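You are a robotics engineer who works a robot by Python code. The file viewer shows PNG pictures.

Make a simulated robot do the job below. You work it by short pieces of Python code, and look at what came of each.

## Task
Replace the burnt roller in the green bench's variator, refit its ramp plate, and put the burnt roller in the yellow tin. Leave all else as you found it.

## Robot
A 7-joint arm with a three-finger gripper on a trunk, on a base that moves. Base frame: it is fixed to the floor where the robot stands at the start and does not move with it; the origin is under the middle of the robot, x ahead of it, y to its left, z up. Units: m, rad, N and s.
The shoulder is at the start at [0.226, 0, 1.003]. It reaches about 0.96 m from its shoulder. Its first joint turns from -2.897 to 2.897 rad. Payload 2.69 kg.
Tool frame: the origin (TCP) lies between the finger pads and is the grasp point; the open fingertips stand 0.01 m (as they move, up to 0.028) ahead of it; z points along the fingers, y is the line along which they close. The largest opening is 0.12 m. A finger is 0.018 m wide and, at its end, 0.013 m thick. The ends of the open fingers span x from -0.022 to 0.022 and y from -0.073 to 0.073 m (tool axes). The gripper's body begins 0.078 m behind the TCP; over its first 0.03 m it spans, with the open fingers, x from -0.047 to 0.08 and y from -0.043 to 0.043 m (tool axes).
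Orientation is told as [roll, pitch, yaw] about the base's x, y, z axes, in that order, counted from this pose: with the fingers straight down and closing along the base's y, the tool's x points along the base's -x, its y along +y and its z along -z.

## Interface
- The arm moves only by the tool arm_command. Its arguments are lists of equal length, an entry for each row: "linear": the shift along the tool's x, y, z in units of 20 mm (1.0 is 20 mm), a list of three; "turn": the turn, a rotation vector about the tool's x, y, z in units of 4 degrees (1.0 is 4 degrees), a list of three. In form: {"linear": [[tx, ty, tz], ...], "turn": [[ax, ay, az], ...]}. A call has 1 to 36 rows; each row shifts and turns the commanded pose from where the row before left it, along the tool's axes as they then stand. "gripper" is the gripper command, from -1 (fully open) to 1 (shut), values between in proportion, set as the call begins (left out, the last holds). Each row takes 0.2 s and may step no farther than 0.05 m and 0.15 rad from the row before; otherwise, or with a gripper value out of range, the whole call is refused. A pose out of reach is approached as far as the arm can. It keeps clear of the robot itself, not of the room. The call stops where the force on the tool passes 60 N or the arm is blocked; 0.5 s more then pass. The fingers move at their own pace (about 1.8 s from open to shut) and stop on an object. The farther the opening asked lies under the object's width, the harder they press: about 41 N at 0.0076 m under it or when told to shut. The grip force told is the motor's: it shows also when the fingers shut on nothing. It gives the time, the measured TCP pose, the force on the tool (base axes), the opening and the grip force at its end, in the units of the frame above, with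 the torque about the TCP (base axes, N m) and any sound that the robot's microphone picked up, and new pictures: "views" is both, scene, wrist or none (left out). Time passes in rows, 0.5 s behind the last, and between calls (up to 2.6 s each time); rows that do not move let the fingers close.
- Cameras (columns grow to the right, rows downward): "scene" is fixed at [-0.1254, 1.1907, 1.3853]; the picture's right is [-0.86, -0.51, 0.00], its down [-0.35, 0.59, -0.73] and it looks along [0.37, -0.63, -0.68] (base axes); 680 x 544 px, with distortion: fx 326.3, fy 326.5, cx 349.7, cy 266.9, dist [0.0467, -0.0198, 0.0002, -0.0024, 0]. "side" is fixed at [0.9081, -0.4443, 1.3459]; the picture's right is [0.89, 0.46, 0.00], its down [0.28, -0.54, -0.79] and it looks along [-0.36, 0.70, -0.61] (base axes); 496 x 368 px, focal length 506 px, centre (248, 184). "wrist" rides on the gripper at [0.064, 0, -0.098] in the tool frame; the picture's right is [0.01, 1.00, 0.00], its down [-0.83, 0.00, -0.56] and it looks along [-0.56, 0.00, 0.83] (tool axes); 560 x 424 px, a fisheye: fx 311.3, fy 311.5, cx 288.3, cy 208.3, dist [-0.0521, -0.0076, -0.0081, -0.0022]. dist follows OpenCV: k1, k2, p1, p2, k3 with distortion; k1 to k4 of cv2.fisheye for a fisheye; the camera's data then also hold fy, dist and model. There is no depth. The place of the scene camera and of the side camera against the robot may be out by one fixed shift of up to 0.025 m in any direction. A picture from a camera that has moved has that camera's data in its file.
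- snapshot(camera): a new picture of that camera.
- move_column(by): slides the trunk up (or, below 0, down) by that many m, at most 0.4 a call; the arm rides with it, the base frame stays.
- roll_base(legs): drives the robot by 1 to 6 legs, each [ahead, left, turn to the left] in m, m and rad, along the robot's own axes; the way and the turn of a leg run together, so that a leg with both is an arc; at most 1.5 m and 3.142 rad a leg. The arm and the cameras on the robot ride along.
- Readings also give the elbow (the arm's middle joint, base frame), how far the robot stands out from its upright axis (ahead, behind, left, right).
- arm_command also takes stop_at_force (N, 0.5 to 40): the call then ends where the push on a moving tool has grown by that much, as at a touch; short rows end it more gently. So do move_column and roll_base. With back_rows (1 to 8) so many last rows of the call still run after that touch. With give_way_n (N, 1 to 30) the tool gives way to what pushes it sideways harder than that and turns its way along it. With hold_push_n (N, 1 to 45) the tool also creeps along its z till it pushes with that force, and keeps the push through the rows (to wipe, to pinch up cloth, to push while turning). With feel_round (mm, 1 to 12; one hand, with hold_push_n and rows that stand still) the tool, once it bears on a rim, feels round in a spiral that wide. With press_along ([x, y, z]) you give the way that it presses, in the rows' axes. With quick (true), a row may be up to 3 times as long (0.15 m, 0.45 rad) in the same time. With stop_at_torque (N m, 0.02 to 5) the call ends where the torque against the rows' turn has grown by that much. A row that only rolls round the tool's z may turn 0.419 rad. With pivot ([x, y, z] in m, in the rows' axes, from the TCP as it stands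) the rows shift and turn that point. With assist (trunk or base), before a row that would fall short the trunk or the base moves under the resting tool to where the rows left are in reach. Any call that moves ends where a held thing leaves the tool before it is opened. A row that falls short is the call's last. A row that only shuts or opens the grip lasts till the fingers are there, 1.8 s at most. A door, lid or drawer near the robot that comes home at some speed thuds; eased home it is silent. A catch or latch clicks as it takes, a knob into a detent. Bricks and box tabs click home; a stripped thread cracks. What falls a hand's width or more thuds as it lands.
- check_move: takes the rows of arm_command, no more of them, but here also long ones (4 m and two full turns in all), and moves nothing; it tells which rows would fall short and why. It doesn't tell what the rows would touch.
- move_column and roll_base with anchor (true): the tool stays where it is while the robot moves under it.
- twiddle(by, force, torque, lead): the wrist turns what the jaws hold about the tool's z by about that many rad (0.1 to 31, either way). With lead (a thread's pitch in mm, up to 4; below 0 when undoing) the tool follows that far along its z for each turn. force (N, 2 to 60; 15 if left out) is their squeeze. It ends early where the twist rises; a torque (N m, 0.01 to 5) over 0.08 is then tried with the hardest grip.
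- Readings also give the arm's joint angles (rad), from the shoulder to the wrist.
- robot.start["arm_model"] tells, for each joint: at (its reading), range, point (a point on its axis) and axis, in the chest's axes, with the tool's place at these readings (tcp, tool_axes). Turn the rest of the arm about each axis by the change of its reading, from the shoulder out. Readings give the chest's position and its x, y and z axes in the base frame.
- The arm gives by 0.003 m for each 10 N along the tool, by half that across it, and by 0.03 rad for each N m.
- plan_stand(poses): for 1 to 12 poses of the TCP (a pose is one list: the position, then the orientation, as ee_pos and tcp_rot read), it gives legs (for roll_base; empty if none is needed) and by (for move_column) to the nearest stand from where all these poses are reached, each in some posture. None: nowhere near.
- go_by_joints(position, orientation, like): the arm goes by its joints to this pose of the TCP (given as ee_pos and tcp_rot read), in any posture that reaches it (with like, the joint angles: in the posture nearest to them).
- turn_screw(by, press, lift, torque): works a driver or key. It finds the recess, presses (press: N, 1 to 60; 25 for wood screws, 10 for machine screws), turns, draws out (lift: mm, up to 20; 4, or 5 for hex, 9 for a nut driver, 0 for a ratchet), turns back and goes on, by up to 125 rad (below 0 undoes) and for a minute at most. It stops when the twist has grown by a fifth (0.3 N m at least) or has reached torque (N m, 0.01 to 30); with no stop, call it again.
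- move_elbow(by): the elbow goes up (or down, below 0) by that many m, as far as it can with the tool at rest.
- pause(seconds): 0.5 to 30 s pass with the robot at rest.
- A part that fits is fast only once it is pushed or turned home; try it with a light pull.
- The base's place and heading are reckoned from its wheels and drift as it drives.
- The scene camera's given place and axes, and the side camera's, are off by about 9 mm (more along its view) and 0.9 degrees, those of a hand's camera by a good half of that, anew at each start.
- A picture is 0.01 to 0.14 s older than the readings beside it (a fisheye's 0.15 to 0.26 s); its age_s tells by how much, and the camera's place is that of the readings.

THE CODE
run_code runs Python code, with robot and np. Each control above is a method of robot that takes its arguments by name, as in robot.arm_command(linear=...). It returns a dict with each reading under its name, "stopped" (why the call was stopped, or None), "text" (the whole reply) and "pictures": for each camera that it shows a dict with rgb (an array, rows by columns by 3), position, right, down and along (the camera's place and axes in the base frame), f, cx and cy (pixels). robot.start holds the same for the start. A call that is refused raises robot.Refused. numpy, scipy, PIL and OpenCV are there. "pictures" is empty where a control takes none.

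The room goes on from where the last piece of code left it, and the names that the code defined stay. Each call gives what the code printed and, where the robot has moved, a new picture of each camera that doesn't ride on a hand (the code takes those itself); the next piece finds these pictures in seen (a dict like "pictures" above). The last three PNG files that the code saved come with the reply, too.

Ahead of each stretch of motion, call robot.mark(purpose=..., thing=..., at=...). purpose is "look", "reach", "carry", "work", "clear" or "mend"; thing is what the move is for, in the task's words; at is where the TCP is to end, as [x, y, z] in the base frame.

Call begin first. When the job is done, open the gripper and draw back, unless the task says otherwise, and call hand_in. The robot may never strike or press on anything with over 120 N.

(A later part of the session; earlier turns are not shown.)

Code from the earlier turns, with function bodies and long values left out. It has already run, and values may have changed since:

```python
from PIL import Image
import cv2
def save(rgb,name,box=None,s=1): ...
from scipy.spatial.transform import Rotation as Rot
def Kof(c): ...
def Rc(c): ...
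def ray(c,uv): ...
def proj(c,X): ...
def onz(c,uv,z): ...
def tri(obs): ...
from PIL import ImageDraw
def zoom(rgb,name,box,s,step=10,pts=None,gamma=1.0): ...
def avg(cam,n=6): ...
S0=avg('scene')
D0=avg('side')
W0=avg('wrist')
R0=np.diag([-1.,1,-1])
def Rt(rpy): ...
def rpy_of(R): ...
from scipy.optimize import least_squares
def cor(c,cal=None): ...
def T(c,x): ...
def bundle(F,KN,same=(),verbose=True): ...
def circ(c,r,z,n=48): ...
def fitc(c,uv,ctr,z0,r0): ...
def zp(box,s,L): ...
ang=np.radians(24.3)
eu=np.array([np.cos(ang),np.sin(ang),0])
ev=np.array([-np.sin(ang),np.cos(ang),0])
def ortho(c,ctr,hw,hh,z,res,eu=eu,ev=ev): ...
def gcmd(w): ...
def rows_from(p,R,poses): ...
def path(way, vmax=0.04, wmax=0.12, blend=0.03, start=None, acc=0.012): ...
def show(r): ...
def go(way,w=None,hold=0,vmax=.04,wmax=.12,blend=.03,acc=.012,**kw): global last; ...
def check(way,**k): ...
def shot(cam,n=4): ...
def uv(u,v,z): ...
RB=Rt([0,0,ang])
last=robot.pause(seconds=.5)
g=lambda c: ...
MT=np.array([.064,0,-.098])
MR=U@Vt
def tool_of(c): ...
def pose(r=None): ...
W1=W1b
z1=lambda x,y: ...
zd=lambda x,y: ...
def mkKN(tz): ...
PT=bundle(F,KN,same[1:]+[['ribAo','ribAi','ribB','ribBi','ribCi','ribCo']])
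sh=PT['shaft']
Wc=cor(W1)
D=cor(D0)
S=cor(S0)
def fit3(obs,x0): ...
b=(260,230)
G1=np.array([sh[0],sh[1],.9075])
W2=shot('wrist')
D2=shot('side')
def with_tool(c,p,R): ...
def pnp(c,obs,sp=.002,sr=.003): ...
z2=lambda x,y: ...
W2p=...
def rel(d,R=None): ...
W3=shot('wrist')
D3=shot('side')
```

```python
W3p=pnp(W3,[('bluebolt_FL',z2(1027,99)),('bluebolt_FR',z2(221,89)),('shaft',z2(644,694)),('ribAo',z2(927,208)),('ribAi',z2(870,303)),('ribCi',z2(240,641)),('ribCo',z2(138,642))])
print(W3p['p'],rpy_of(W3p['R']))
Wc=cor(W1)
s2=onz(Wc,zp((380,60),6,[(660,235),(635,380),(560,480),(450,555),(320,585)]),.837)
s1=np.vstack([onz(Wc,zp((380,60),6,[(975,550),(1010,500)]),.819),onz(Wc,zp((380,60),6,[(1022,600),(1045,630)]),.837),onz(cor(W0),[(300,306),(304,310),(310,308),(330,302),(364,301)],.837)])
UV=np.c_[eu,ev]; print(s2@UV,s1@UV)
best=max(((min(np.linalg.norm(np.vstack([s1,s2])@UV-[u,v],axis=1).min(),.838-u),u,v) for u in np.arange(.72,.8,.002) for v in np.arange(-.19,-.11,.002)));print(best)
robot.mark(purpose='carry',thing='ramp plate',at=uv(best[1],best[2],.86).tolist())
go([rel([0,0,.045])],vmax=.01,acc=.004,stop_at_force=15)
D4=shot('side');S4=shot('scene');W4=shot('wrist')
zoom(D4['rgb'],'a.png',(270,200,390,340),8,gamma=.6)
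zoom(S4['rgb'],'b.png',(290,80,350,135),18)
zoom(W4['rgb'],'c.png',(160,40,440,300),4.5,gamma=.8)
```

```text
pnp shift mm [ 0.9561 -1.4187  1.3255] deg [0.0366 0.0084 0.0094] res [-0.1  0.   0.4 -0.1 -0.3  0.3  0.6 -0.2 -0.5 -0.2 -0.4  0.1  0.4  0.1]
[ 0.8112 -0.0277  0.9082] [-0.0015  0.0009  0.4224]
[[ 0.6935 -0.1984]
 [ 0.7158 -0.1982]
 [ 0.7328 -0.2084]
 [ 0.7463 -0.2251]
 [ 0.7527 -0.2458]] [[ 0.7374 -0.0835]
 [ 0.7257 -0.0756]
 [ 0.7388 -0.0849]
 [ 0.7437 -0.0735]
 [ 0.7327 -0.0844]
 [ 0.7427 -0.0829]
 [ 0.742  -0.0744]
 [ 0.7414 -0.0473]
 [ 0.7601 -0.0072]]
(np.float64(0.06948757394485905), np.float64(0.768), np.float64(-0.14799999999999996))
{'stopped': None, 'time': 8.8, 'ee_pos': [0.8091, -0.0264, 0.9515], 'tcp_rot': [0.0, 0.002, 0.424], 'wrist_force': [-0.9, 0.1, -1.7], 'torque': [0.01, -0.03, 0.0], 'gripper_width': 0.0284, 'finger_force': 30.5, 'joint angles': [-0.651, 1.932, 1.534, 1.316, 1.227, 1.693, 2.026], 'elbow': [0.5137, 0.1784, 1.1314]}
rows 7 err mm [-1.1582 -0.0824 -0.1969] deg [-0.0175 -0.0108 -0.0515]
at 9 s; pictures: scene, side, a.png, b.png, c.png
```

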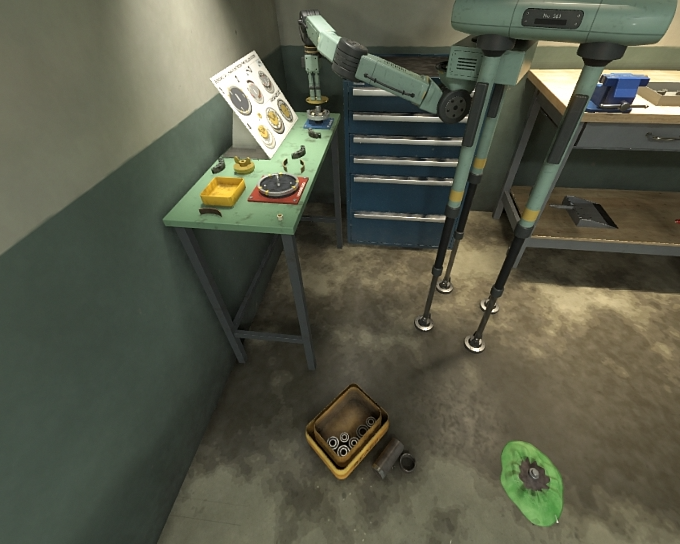

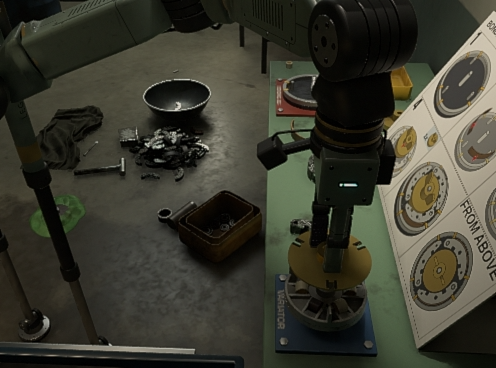

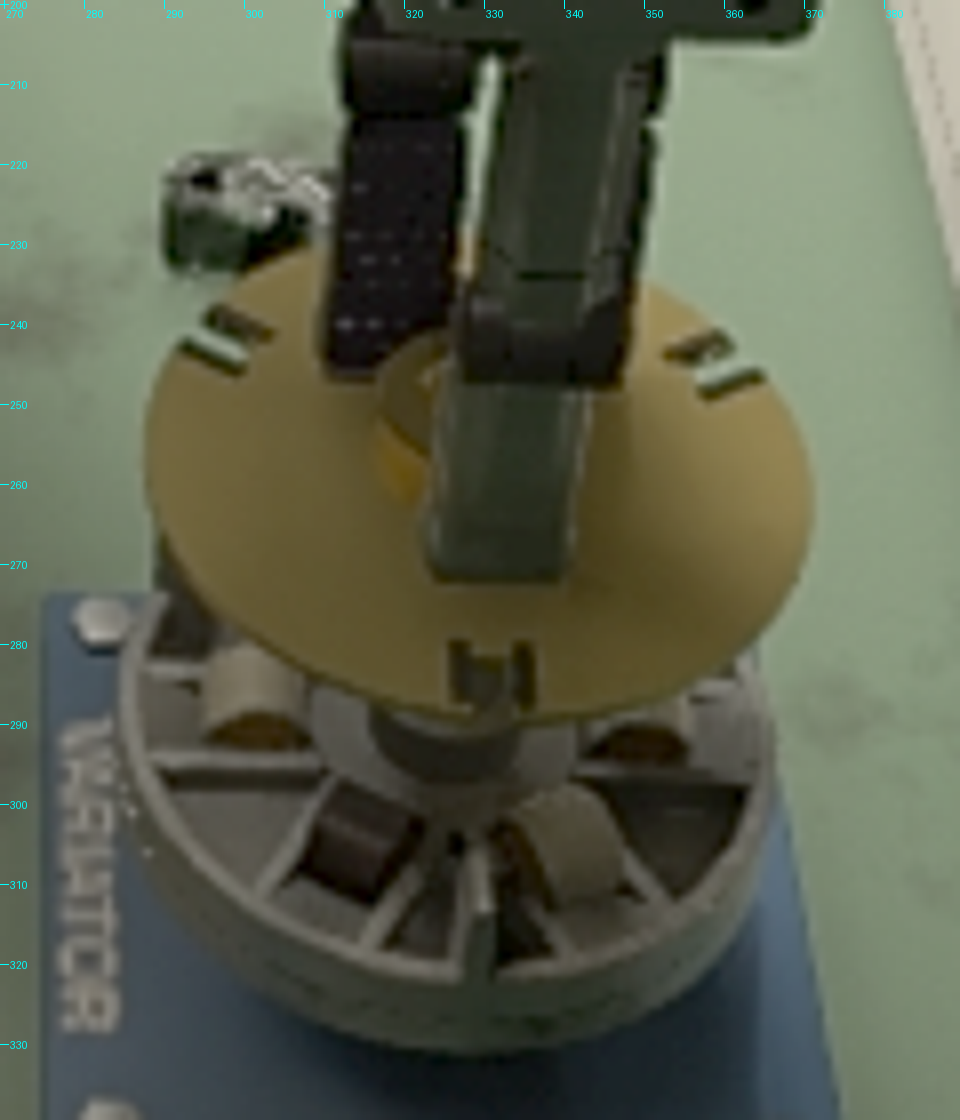

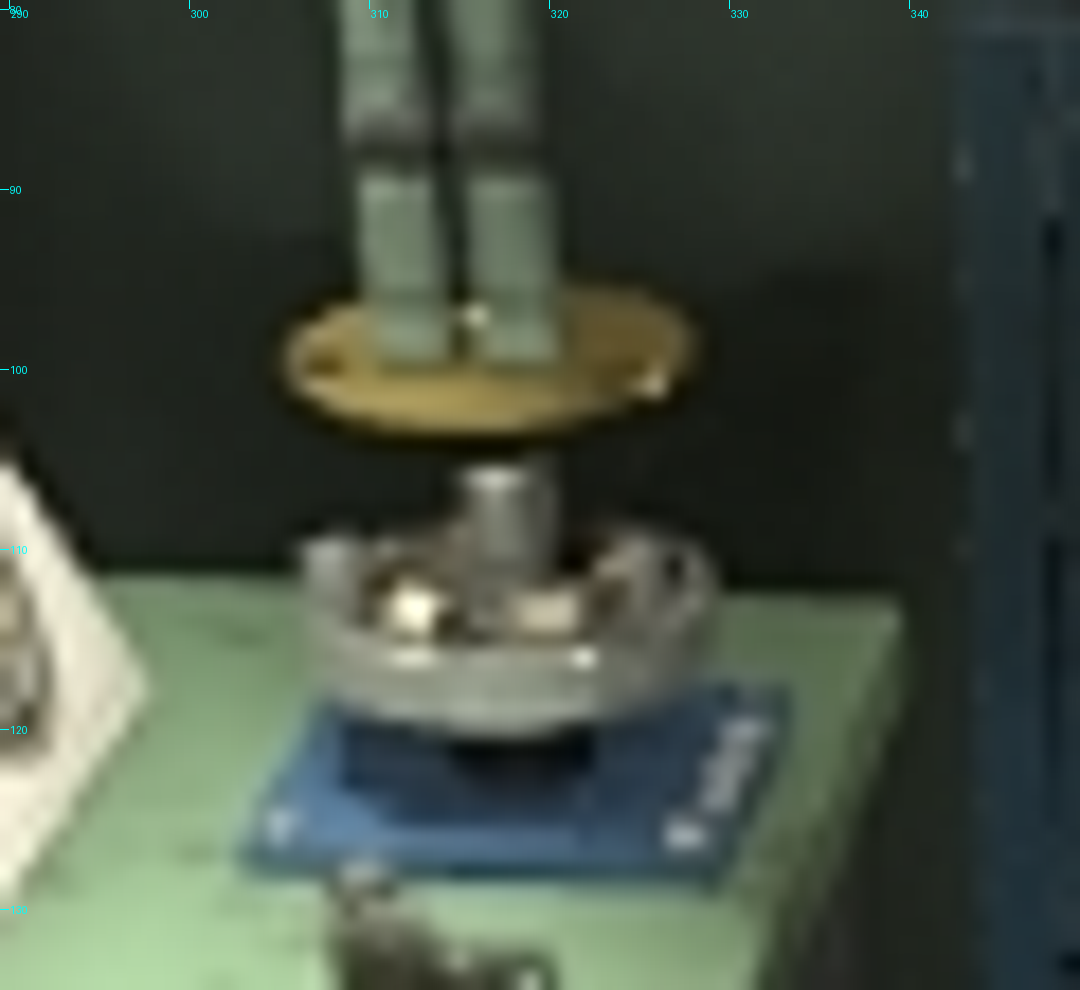

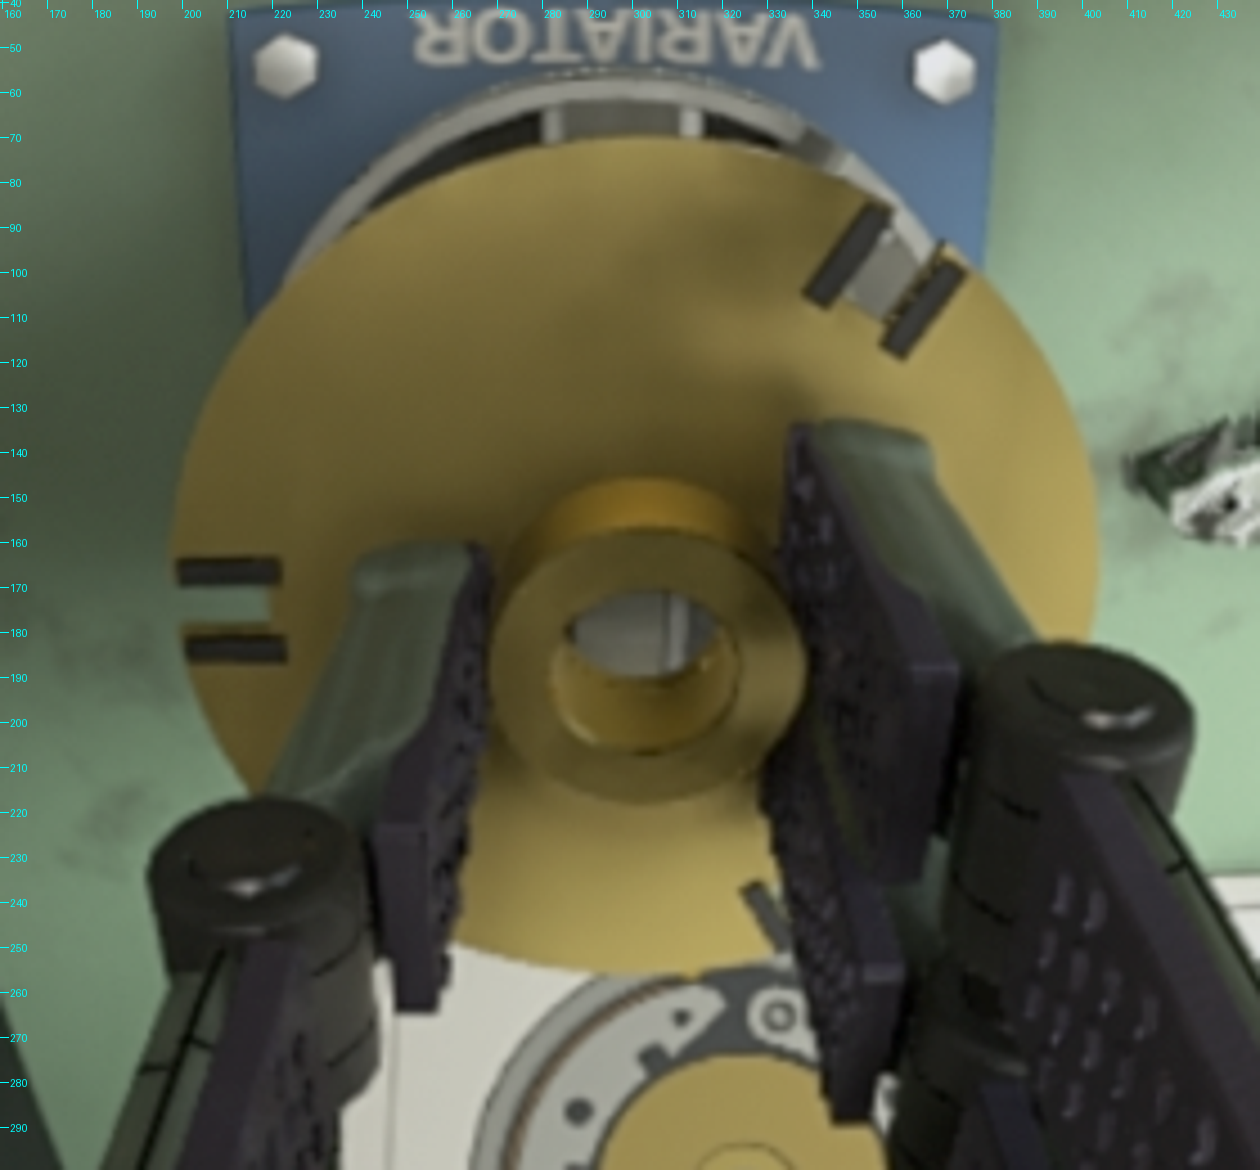

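```python
SP=uv(.768,-.148,0)
robot.mark(purpose='carry',thing='ramp plate',at=(SP+[0,0,.851]).tolist())
go([(SP+[0,0,.945],RB),(SP+[0,0,.862],RB)],blend=.04,vmax=.035)
go([rel([0,0,-.014])],vmax=.002,acc=.002,stop_at_force=3)
D5=shot('side');W5=shot('wrist')
zoom(D5['rgb'],'a.png',(275,245,375,340),12,gamma=.6)
zoom(D5['rgb'],'b.png',(270,120,420,260),7,gamma=.6)
zoom(W5['rgb'],'c.png',(0,0,560,424),2.2,step=20,gamma=.8)
```

```text
{'stopped': None, 'time': 11.7, 'ee_pos': [0.7608, 0.1811, 0.8638], 'tcp_rot': [0.0, 0.0, 0.424], 'wrist_force': [-0.1, 0.3, -1.0], 'torque': [0.0, 0.01, 0.0], 'gripper_width': 0.0284, 'finger_force': 30.5, 'joint angles': [-1.094, 1.799, 1.571, 1.508, 1.34, 1.585, 2.304], 'elbow': [0.4205, 0.2942, 1.0843]}
rows 12 err mm [-0.4487 -0.5788  0.794 ] deg [-0.0819  0.0674 -0.2163]
{'stopped': "stopped in row 8: the force on the tool changed by as much as was asked; the commanded pose now lies on the row's line, as far along as the tool got", 'time': 14.0, 'ee_pos': [0.7617, 0.1814, 0.8508], 'tcp_rot': [0.0, 0.0, 0.424], 'wrist_force': [0.2, 0.5, -0.1], 'torque': [-0.04, 0.0, 0.03], 'gripper_width': 0.0284, 'finger_force': 30.9, 'joint angles': [-1.093, 1.785, 1.585, 1.513, 1.356, 1.571, 2.302], 'elbow': [0.4196, 0.2942, 1.0819]}
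  > stopped in row 8: the force on the tool changed by as much as was asked; the commanded pose now lies on the row's line, as far along as the tool got
rows 8 err mm [ 1.997  -1.6868  1.6282] deg [ 0.0591 -0.0013  0.0117]
at 14 s; pictures: scene, side, a.png, b.png, c.png
```

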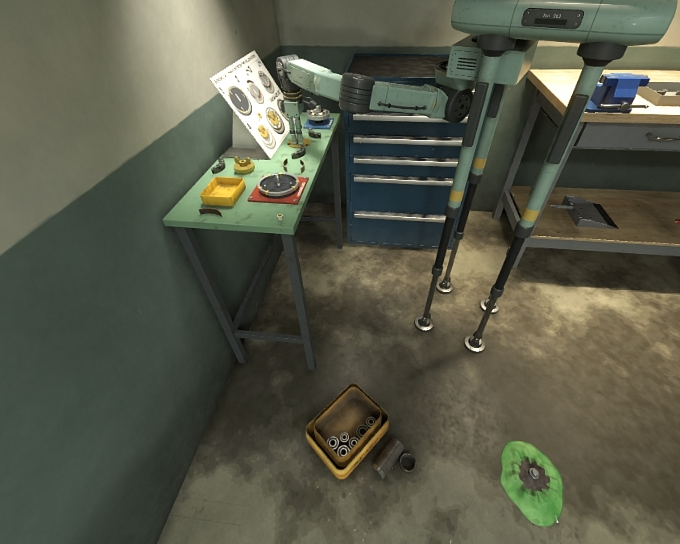

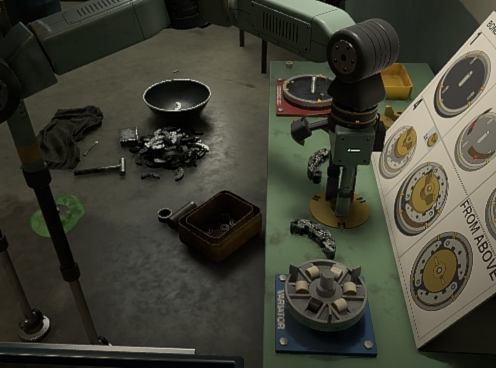

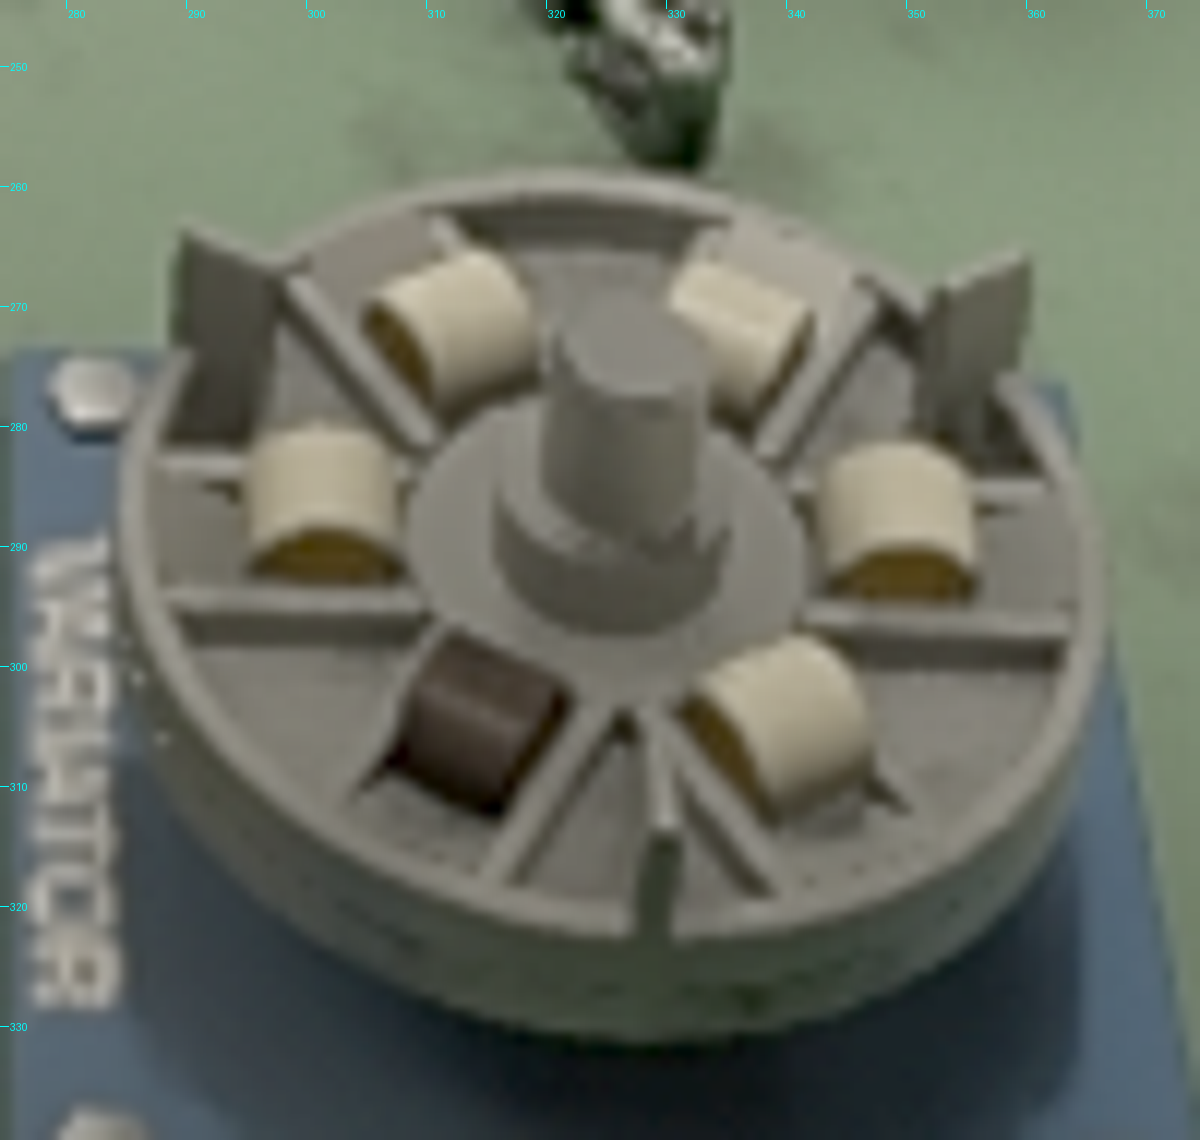

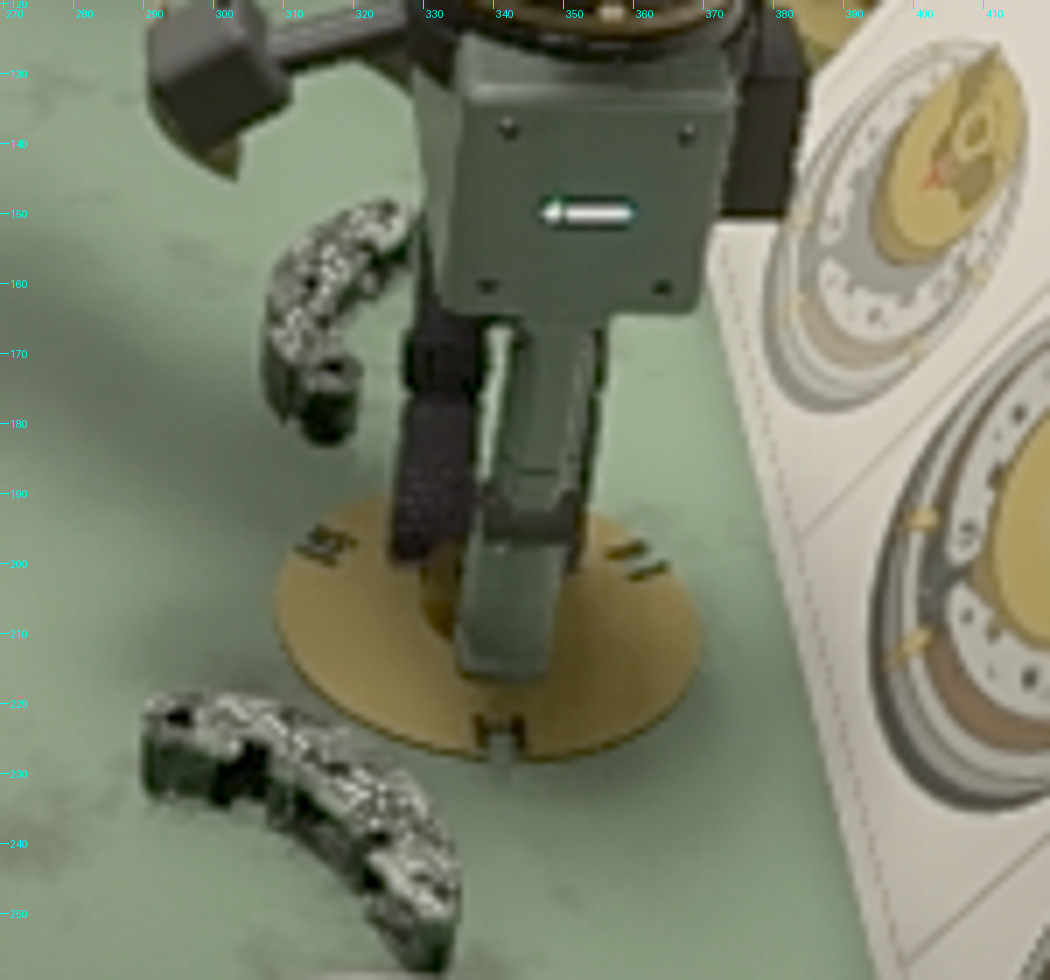

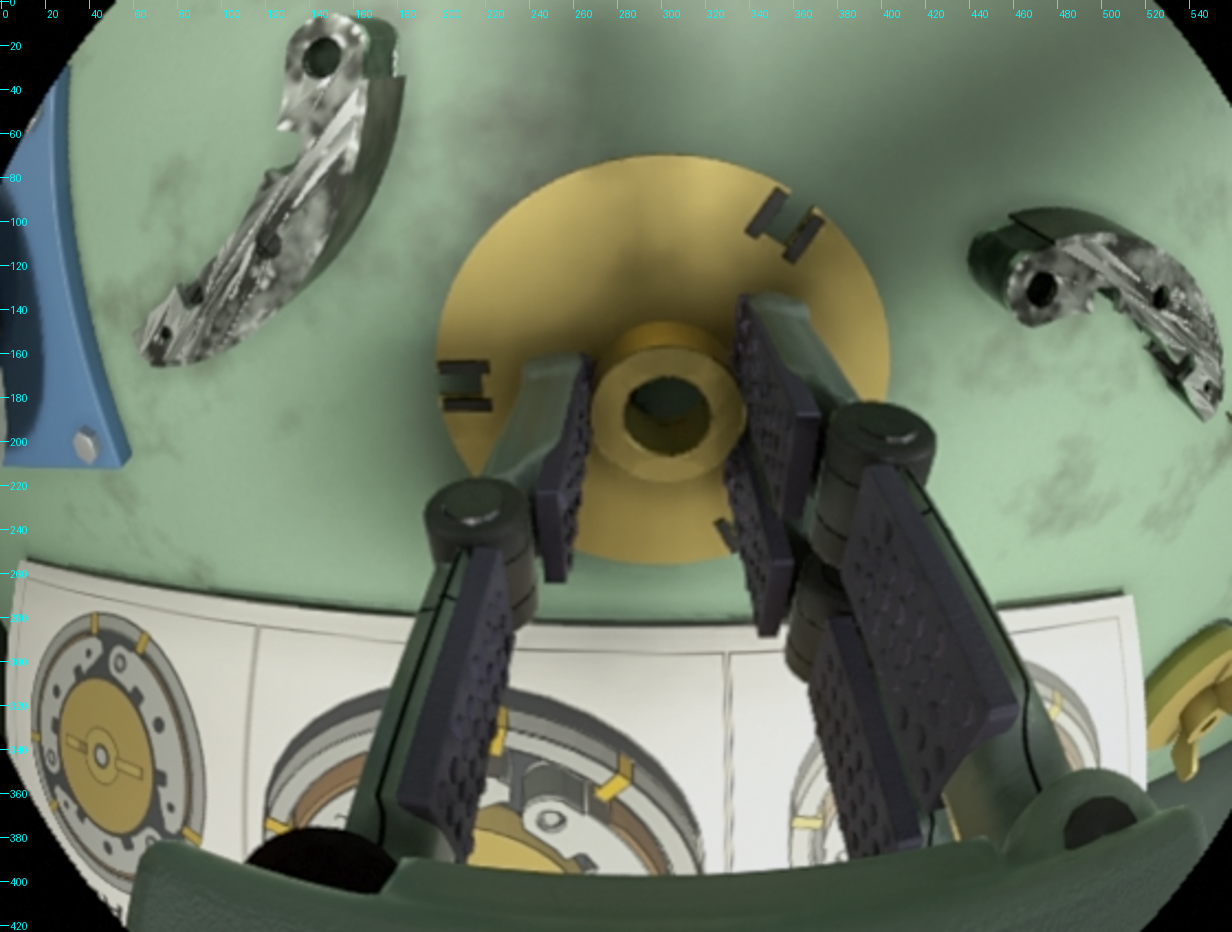

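```python
D=cor(D5); z5=lambda L:zp((275,245),12,L)
PLATE_SET=pose()
def pol(X):
    d=np.atleast_2d(X)-sh; return np.c_[np.hypot(d[:,0],d[:,1])*1000,np.degrees(np.arctan2(d[:,1],d[:,0]))]
print('rim out',fitc(D,z5([(580,170),(118,490),(1104,560),(600,935),(720,938),(300,838),(980,830),(300,243),(800,225)]),sh,.87,.05))
print('rim in',fitc(D,z5([(580,203),(155,490),(1072,600),(590,903),(300,800),(960,805)]),sh,.87,.05))
print('boss',fitc(D,z5([(408,525),(808,560),(620,700),(480,410),(455,620),(760,455)]),sh,.87,.02))
print('collar top',fitc(D,z5([(497,480),(520,525),(600,562),(727,505)]),sh,.876,.012))
print('collar bot',fitc(D,z5([(492,545),(530,610),(610,635),(690,612),(722,570)]),sh,.87,.012))
print('shaft bot',fitc(D,z5([(540,480),(565,525),(615,542),(695,505)]),sh,.876,.008))
for z in(.866,.868,.87):
    X=onz(D,z5([(160,462),(240,466),(170,600),(420,603),(815,615),(1065,630),(980,490),(1040,492),(605,712),(490,880),(435,635),(320,800)]),z)
    print(z,np.round((X-sh)@UV*1000,1).tolist())
```

```text
rim out (array([0.8656, 0.0502]), array([ 0.9446, -0.1981,  0.3096, -0.145 , -0.006 ,  1.2813, -1.1109, -1.1403,  0.0645]))
rim in (array([0.8652, 0.0465]), array([ 0.0016, -0.3498,  0.4687, -0.4056,  1.1245, -0.8394]))
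boss (array([0.8651, 0.0204]), array([-0.2243,  0.1421,  0.5866, -0.0387, -0.6188,  0.1531]))
collar top (array([0.8744, 0.0118]), array([ 0.1745,  0.3294, -0.2538, -0.2501]))
collar bot (array([0.8638, 0.0118]), array([-0.2719,  0.2764, -0.0656, -0.2025,  0.2637]))
shaft bot (array([0.8736, 0.008 ]), array([-0.5199,  0.0411,  0.0034,  0.4754]))
0.866 [[-45.5, 6.8], [-37.3, 6.7], [-44.7, -11.4], [-19.5, -10.4], [20.3, -9.9], [45.2, -10.5], [38.8, 7.5], [45.0, 7.5], [-1.8, -23.3], [-14.3, -44.3], [-18.2, -14.5], [-30.4, -35.6]]
0.868 [[-45.6, 5.0], [-37.4, 4.9], [-44.8, -13.0], [-19.7, -12.1], [19.9, -11.6], [44.7, -12.2], [38.4, 5.7], [44.5, 5.8], [-2.1, -24.9], [-14.5, -45.8], [-18.4, -16.1], [-30.6, -37.1]]
0.87 [[-45.8, 3.3], [-37.6, 3.2], [-45.0, -14.7], [-19.9, -13.8], [19.5, -13.3], [44.2, -13.9], [37.9, 3.9], [44.0, 4.0], [-2.4, -26.5], [-14.8, -47.3], [-18.6, -17.8], [-30.7, -38.7]]
at 14 s; pictures: none, as the robot has not moved
```

```python
def frame(a):
    a=np.radians(a); return np.array([np.cos(a),np.sin(a),0]),np.array([-np.sin(a),np.cos(a),0])
ez=np.array([0,0,1.]); C0=np.array([sh[0],sh[1],0])
def rollpts(a,r,z,rad,L,t0=0,n=36):
    er,et=frame(a); t=np.linspace(0,2*np.pi,n,endpoint=False)[:,None]
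    return np.vstack([C0+r*er+z*ez+(t0+s*L/2)*et+rad*(np.cos(t)*er+np.sin(t)*ez) for s in(-1,1)])
A0=24.6
pts=np.vstack([rollpts(A0+60*k,.0285,.8655,.008,.013) for k in range(6)])
zoom(D5['rgb'],'a.png',(275,245,375,340),12,gamma=.6,pts=proj(D,pts))
rt=PT['roller_top']
pts=np.vstack([circ(rt,.008,.8317,24),circ(rt,.008,.8187,24)])
zoom(S0['rgb'],'b.png',(268,205,292,227),35,pts=proj(S,pts))
zoom(D0['rgb'],'c.png',(277,54,301,76),35,pts=proj(D,pts),gamma=.6)
```

```text
at 14 s; pictures: a.png, b.png, c.png
```

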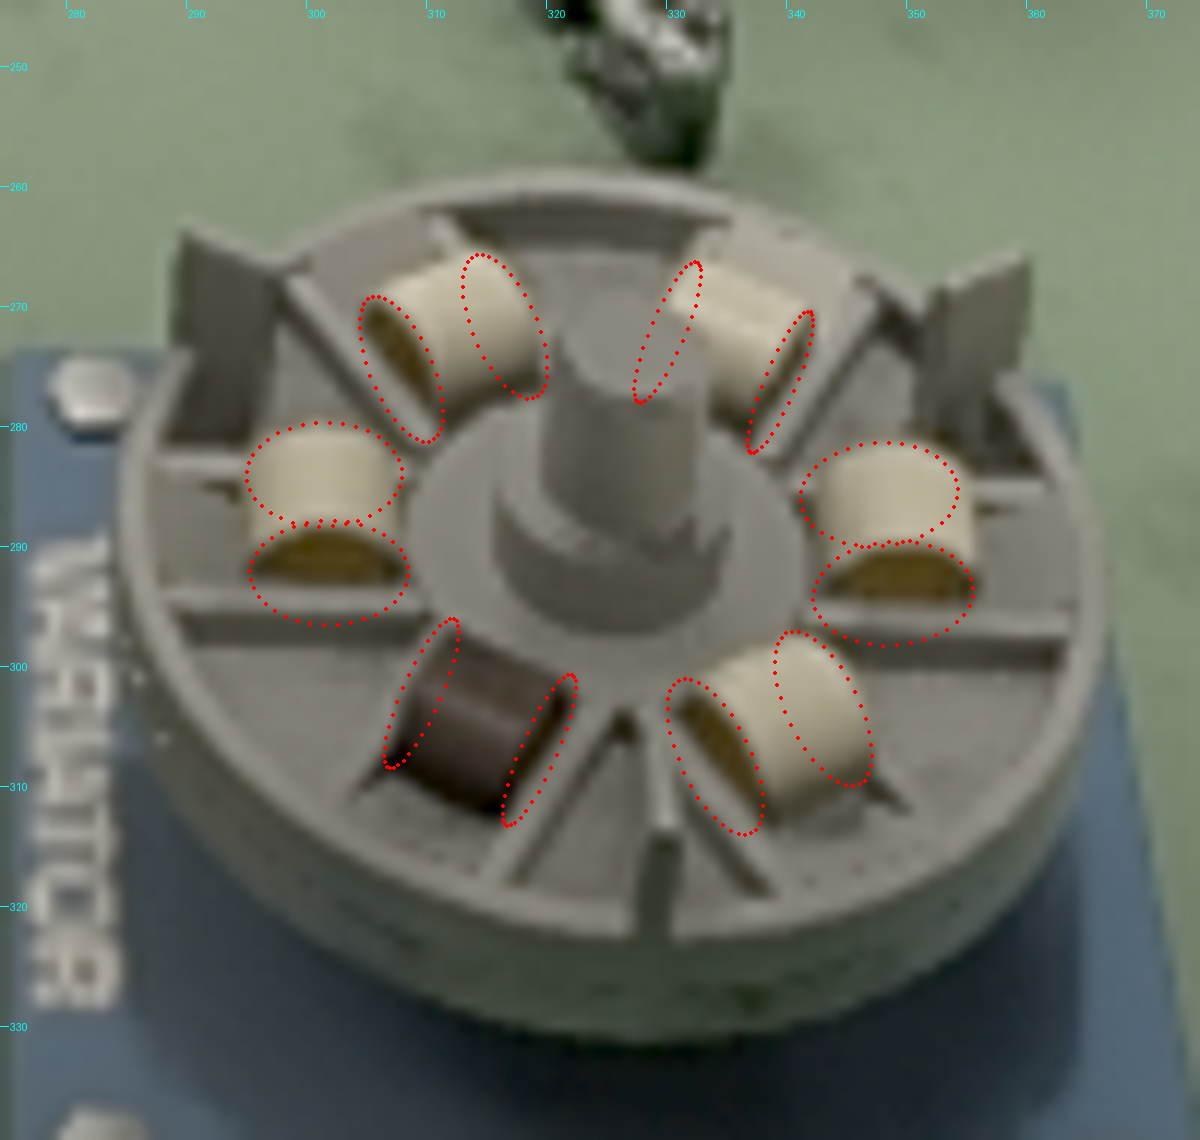

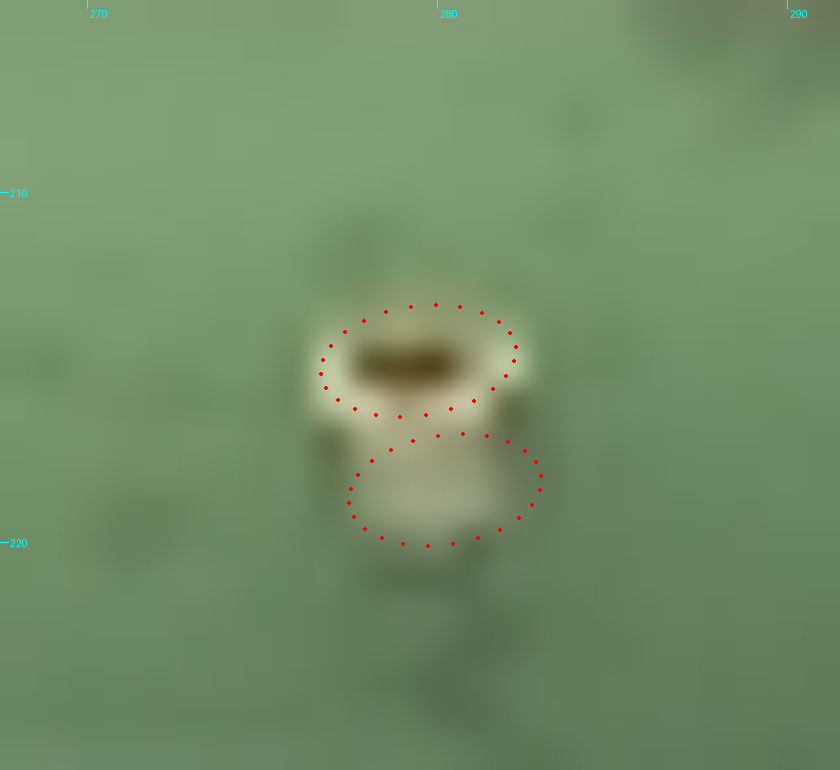

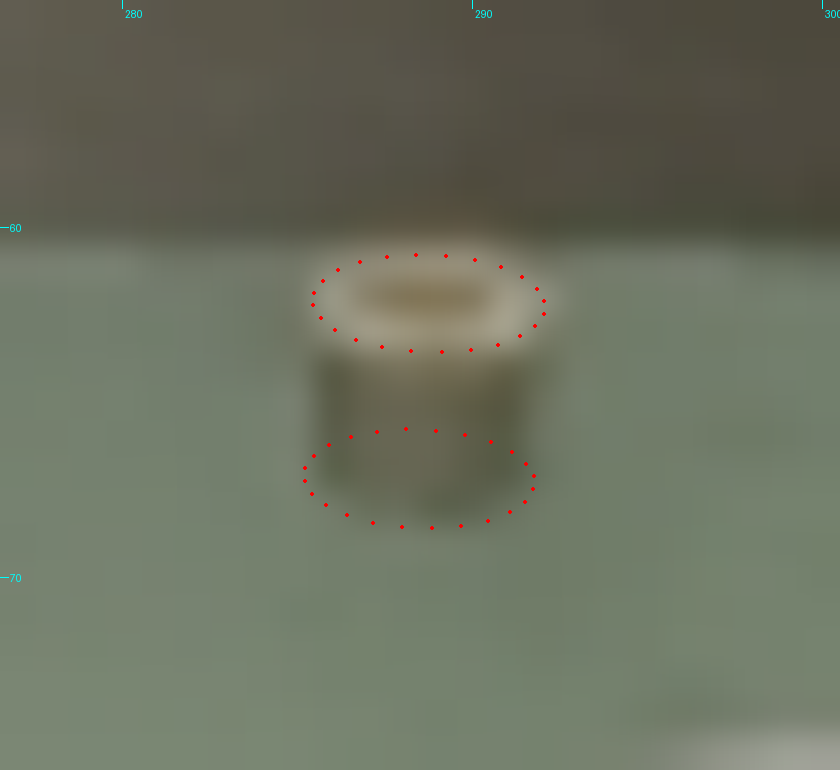

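```python
def planeimg(c,o,e1,e2,r1,r2,res=.0001,gamma=.6,grid=.005):
    a=np.arange(*r1,res);b=np.arange(*r2,res);A,B=np.meshgrid(a,b)
    X=o+A[...,None]*e1+B[...,None]*e2
    u=proj(c,X.reshape(-1,3)).reshape(*A.shape,2).astype(np.float32)
    im=cv2.remap(c['rgb'],u[...,0],u[...,1],cv2.INTER_CUBIC); im=Image.fromarray((255*(im/255.)**gamma).astype(np.uint8)); d=ImageDraw.Draw(im)
    xs=np.arange(np.ceil(r1[0]/grid),r1[1]/grid)*grid; ys=np.arange(np.ceil(r2[0]/grid),r2[1]/grid)*grid
    for x in xs:
        d.text(((x-r1[0])/res-4,0),'%.0f'%(x*1000),fill='cyan')
        for y in ys:
            X_,Y_=(x-r1[0])/res,(y-r2[0])/res; d.ellipse([X_-1,Y_-1,X_+1,Y_+1],fill='red')
    for y in ys: d.text((0,(y-r2[0])/res-5),'%.0f'%(y*1000),fill='cyan')
    return np.array(im)
ims=[]
for c,h,tz in((W0,.06,.01),(W1,.02375,.027)):
    R=c['R']
    ims.append(planeimg(cor(c),T(c,[.009,-h,tz]),-R[:,1],R[:,2],(-.006,.024),(-.055,.008)))
    ims.append(planeimg(cor(c),T(c,[.022,h,tz]),R[:,1],R[:,2],(-.006,.024),(-.055,.008)))
Image.fromarray(np.hstack(ims)).save('a.png')
er,et=frame(A0-120)
Image.fromarray(planeimg(D,C0+.864*ez,et,er,(-.055,.055),(-.055,.055))).save('b.png')
```

```text
at 14 s; pictures: a.png, b.png
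```

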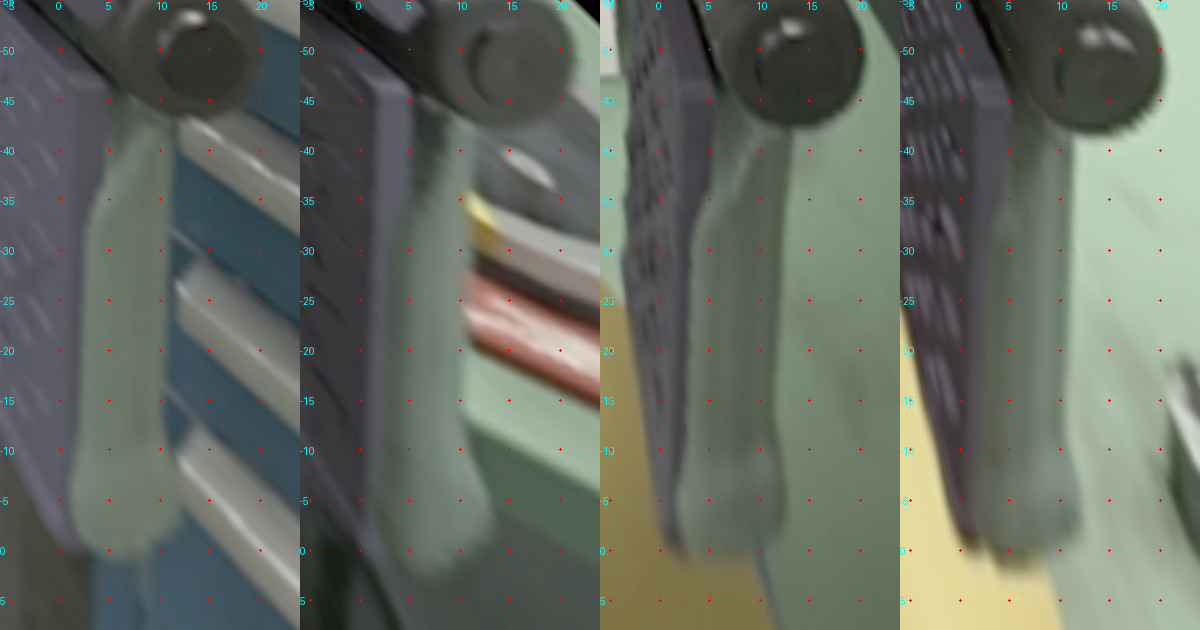

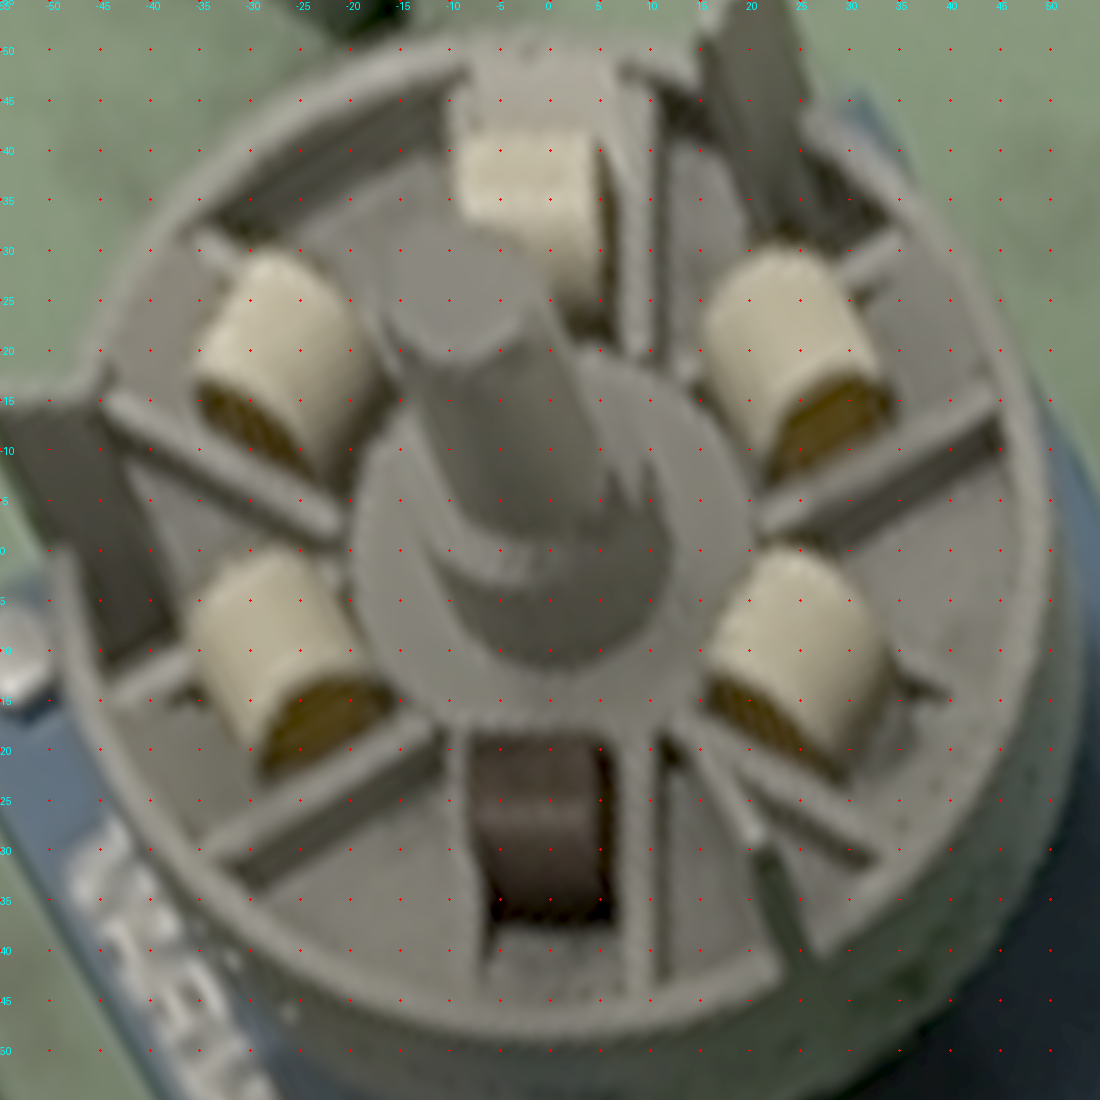

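```python
# local frame of the burnt roller's track, mm: (r,t,z), z=0 at the wall tops
def obstacles():
    O={}
    t=np.radians(np.arange(0,360,4.))
    O['shaft']=np.vstack([np.c_[8*np.cos(t),8*np.sin(t),0*t+z] for z in np.arange(10,30,2.)+1.3])
    O['collar']=np.vstack([np.c_[12*np.cos(t),12*np.sin(t),0*t+z] for z in (2,4,6,8,10)])
    t2=np.radians(np.arange(-70,70,1.))
    O['rim']=np.vstack([np.c_[r*np.cos(t2),r*np.sin(t2),0*t2+z] for r,z in ((46.5,.3),(48,.3),(50,.3),(50,-3),(50,-6),(50,-9),(50,-12),(20.4,0))])
    rr=np.arange(18,47,1.)
    O['wall']=np.vstack([np.c_[rr,0*rr+y,0*rr]@Rot.from_euler('z',a,degrees=True).as_matrix().T for y in(-9.7,-7.5,7.5,9.7) for a in(-60,0,60)])
    rol=np.vstack([np.c_[28.8+8*np.cos(t),0*t+y,1.5+8*np.sin(t)] for y in np.linspace(-6.5,6.5,8)]); rol=rol[rol[:,2]>-1]
    O['nb+']=rol@Rot.from_euler('z',60,degrees=True).as_matrix().T; O['nb-']=rol@Rot.from_euler('z',-60,degrees=True).as_matrix().T
    rib=np.array([[r,y*(1.6 if z<16 else .9),z] for r in np.arange(39.8,50.5,.75) for y in(-1,0,1) for z in np.arange(.5,19,1.)])
    O['rib']=rib@Rot.from_euler('z',30,degrees=True).as_matrix().T
    O['rib2']=rib@Rot.from_euler('z',-90,degrees=True).as_matrix().T
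    return O,rol
OB,ROL=obstacles()
def sdf_fingers(Q,w,rounded):
    # Q in the tip frame (tool axes, z=0 at the pads' ends)
    out=[]
    for xc,s in((0,-1),(13,1),(-13,1)):
        a=s*Q[:,1]-w/2; z=Q[:,2]
        if rounded:
            rad=np.where(a>6.4,5.5,.5); q1=np.abs(a-6.4)-6.4+rad; q2=z-.5+rad
        else:
            rad=0; q1=np.abs(a-6.5)-6.5; q2=z
        d2=np.hypot(np.maximum(q1,0),np.maximum(q2,0))+np.minimum(np.maximum(q1,q2),0)-rad
        dx=np.abs(Q[:,0]-xc)-9
        out.append(np.hypot(np.maximum(d2,0),np.maximum(dx,0))+np.minimum(np.maximum(d2,dx),0))
    return np.min(out,0)
def Rloc(th,rho,de): return Rot.from_euler('zyx',[de,th,rho],degrees=True).as_matrix()@R0
def clear(p,R,w,rounded,extra={}):
    return {k:round(float(sdf_fingers((v-p)@R,w,rounded).min()),2) for k,v in {**OB,**extra}.items()}
def depth(p,R):
    Q=(ROL-p)@R; m=(np.abs(Q[:,0])>4.5)&(np.abs(Q[:,0])<8.5)
    a=Q[m&(ROL[:,1]>6.4),2]; b=Q[m&(ROL[:,1]<-6.4),2]
    return (-a.min() if len(a) else -9,-b.min() if len(b) else -9)
from scipy.optimize import differential_evolution
for rounded in(False,True):
  for mg in (.4,.8):
    def cost(v):
        p=v[:3];R=Rloc(*v[3:6]);c=clear(p,R,v[6],rounded,{'self':ROL})
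        pen=sum(max(0,(mg if k in('rib','self','shaft') else 0)-x) for k,x in c.items())
        return -min(depth(p,R))+5*pen+.01*np.abs(v[3:6]).sum()
    s=differential_evolution(cost,[(30,40),(-4,4),(0,10),(-10,25),(-5,15),(-8,8),(14,20)],maxiter=60,popsize=10,seed=1,polish=False)
    v=s.x;print(rounded,mg,v.round(1),np.round(depth(v[:3],Rloc(*v[3:6])),1),clear(v[:3],Rloc(*v[3:6]),v[6],rounded,{'self':ROL}))
```

```text
False 0.4 [32.7 -0.9  2.5 11.6 11.  -7.7 17.4] [4.7 7. ] {'shaft': 7.97, 'collar': 3.91, 'rim': 0.03, 'wall': 0.15, 'nb+': -0.0, 'nb-': 1.86, 'rib': 0.94, 'rib2': 26.94, 'self': 0.64}
False 0.8 [33.8 -0.2  3.1  5.6 13.8 -5.5 16.8] [4.2 7.2] {'shaft': 7.52, 'collar': 3.87, 'rim': 0.02, 'wall': 0.02, 'nb+': 0.24, 'nb-': 2.82, 'rib': 0.83, 'rib2': 27.63, 'self': 0.85}
True 0.4 [33.2 -0.5  3.   9.8  6.2 -1.4 16. ] [4.9 6.3] {'shaft': 6.29, 'collar': 2.01, 'rim': 0.31, 'wall': 0.17, 'nb+': -0.0, 'nb-': 4.2, 'rib': 0.58, 'rib2': 29.34, 'self': 0.48}
True 0.8 [32.4 -0.8  2.   9.8 12.  -5.9 18.2] [5.2 7.8] {'shaft': 7.15, 'collar': 3.12, 'rim': 0.0, 'wall': 0.01, 'nb+': -0.02, 'nb-': 1.62, 'rib': 1.1, 'rib2': 26.81, 'self': 0.81}
at 14 s; pictures: none, as the robot has not moved
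```

```python
AB=A0-120; er,et=frame(AB); LF=np.c_[er,et,ez]; LO=C0+.864*ez; TZ=.028
def loc2pose(pmm,Rl,back=0):
    R=LF@Rl; return LO+LF@(np.array(pmm)/1000)-(TZ+back)*R[:,2],R
gp,gR=np.array([33.4,-.4,3.2]),Rloc(8,11,-5.5)
for rd in(False,True): print(clear(gp,gR,17,rd,{'self':ROL}),depth(gp,gR))
def go(way,w=None,hold=0,pre=0,vmax=.04,wmax=.12,blend=.03,acc=.012,start=None,dry=False,**kw):
    global last
    s=start or pose(); ps=path(way,vmax,wmax,blend,start=s,acc=acc); ps=[s]*pre+ps+[ps[-1]]*hold
    L,Tn=rows_from(*s,ps)
    if dry: print(len(L),robot.check_move(linear=L[:36],turn=Tn[:36])['text']); return ps
    assert len(L)<=36,len(L)
    if w is not None: kw['gripper']=gcmd(w)
    last=robot.arm_command(linear=L,turn=Tn,**kw); show(last); e=pose()
    print('rows',len(L),'err mm',(e[0]-ps[-1][0])*1000,'deg',np.degrees(Rot.from_matrix(e[1]@ps[-1][1].T).as_rotvec()))
    return last
H=loc2pose(gp,gR,.022); print(H[0],rpy_of(H[1]))
p0=pose()[0]
way=[(np.r_[(p0*.8+H[0]*.2)[:2],.95],Rt([0,0,ang+1.4])),(np.r_[(p0*.3+H[0]*.7)[:2],.97],Rt([0,0,ang+2.8])),loc2pose(gp,gR,.06),H]
check(way+[loc2pose(gp,gR)])
ps=go(way,vmax=.045,wmax=.147,acc=.02,dry=True)
```

```text
{'shaft': 7.69, 'collar': 3.67, 'rim': 0.11, 'wall': 0.3, 'nb+': -0.13, 'nb-': 2.77, 'rib': 0.45, 'rib2': 28.05, 'self': 0.92} (np.float64(4.255294431085495), np.float64(6.670597100259207))
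{'shaft': 7.69, 'collar': 3.67, 'rim': 0.48, 'wall': -0.2, 'nb+': 0.38, 'nb-': 2.89, 'rib': 1.59, 'rib2': 28.19, 'self': 0.92} (np.float64(4.255294431085495), np.float64(6.670597100259207))
[ 0.7976 -0.0666  0.9158] [ 0.1799  0.1549 -1.7336]
every row is in reach
31 every row is in reach
at 14 s; pictures: scene, side
```

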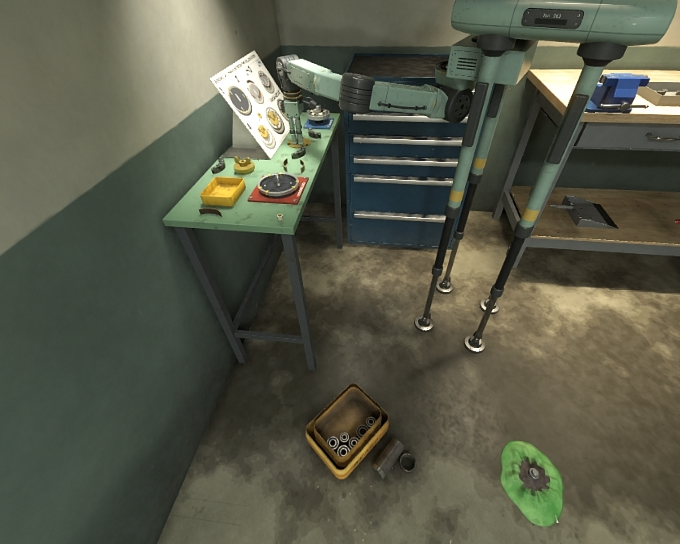

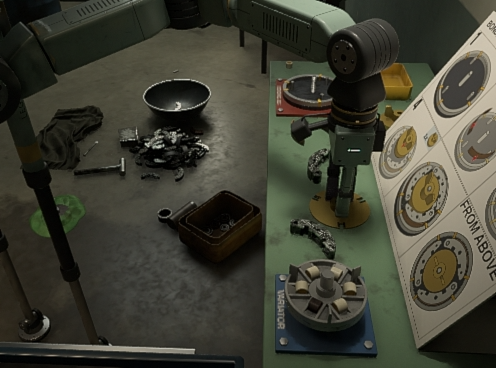

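```python
robot.mark(purpose='clear',thing='ramp plate',at=(p0+[0,0,.03]).tolist())
go([rel([0,0,.03])],w=.042,pre=3)
robot.mark(purpose='reach',thing='burnt roller',at=H[0].tolist())
go(way,w=.018,vmax=.045,wmax=.147,acc=.02,hold=3)
W6=shot('wrist');D6=shot('side')
zoom(W6['rgb'],'a.png',(180,70,420,300),5,gamma=.7)
zoom(D6['rgb'],'b.png',(270,230,380,345),10,gamma=.55)
zoom(W6['rgb'],'c.png',(0,0,560,424),2.2,step=20,gamma=.8)
```

```text
{'stopped': None, 'time': 15.9, 'ee_pos': [0.7616, 0.1815, 0.8815], 'tcp_rot': [0.0, 0.0, 0.424], 'wrist_force': [0.6, -0.3, -0.5], 'torque': [0.02, 0.0, -0.01], 'gripper_width': 0.042, 'finger_force': 0.1, 'joint angles': [-1.091, 1.822, 1.55, 1.491, 1.321, 1.611, 2.311], 'elbow': [0.4172, 0.2926, 1.0928]}
rows 6 err mm [-1.2954  1.045   0.7881] deg [-0.1115 -0.0381  0.1334]
{'stopped': None, 'time': 22.8, 'ee_pos': [0.7989, -0.0648, 0.9138], 'tcp_rot': [0.182, 0.158, -1.729], 'wrist_force': [0.8, -0.5, -0.1], 'torque': [-0.02, -0.01, 0.03], 'gripper_width': 0.0181, 'finger_force': 0.1, 'joint angles': [-0.66, 1.881, 1.513, 1.607, 1.499, 1.6, -2.353], 'elbow': [0.5199, 0.1821, 1.1148]}
  > mean force: [-0.01, -0.02, -0.2]
rows 34 err mm [-0.6807  1.354  -2.1606] deg [ 0.2862 -0.183   0.2657]
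at 23 s; pictures: scene, side, a.png, b.png, c.png
```

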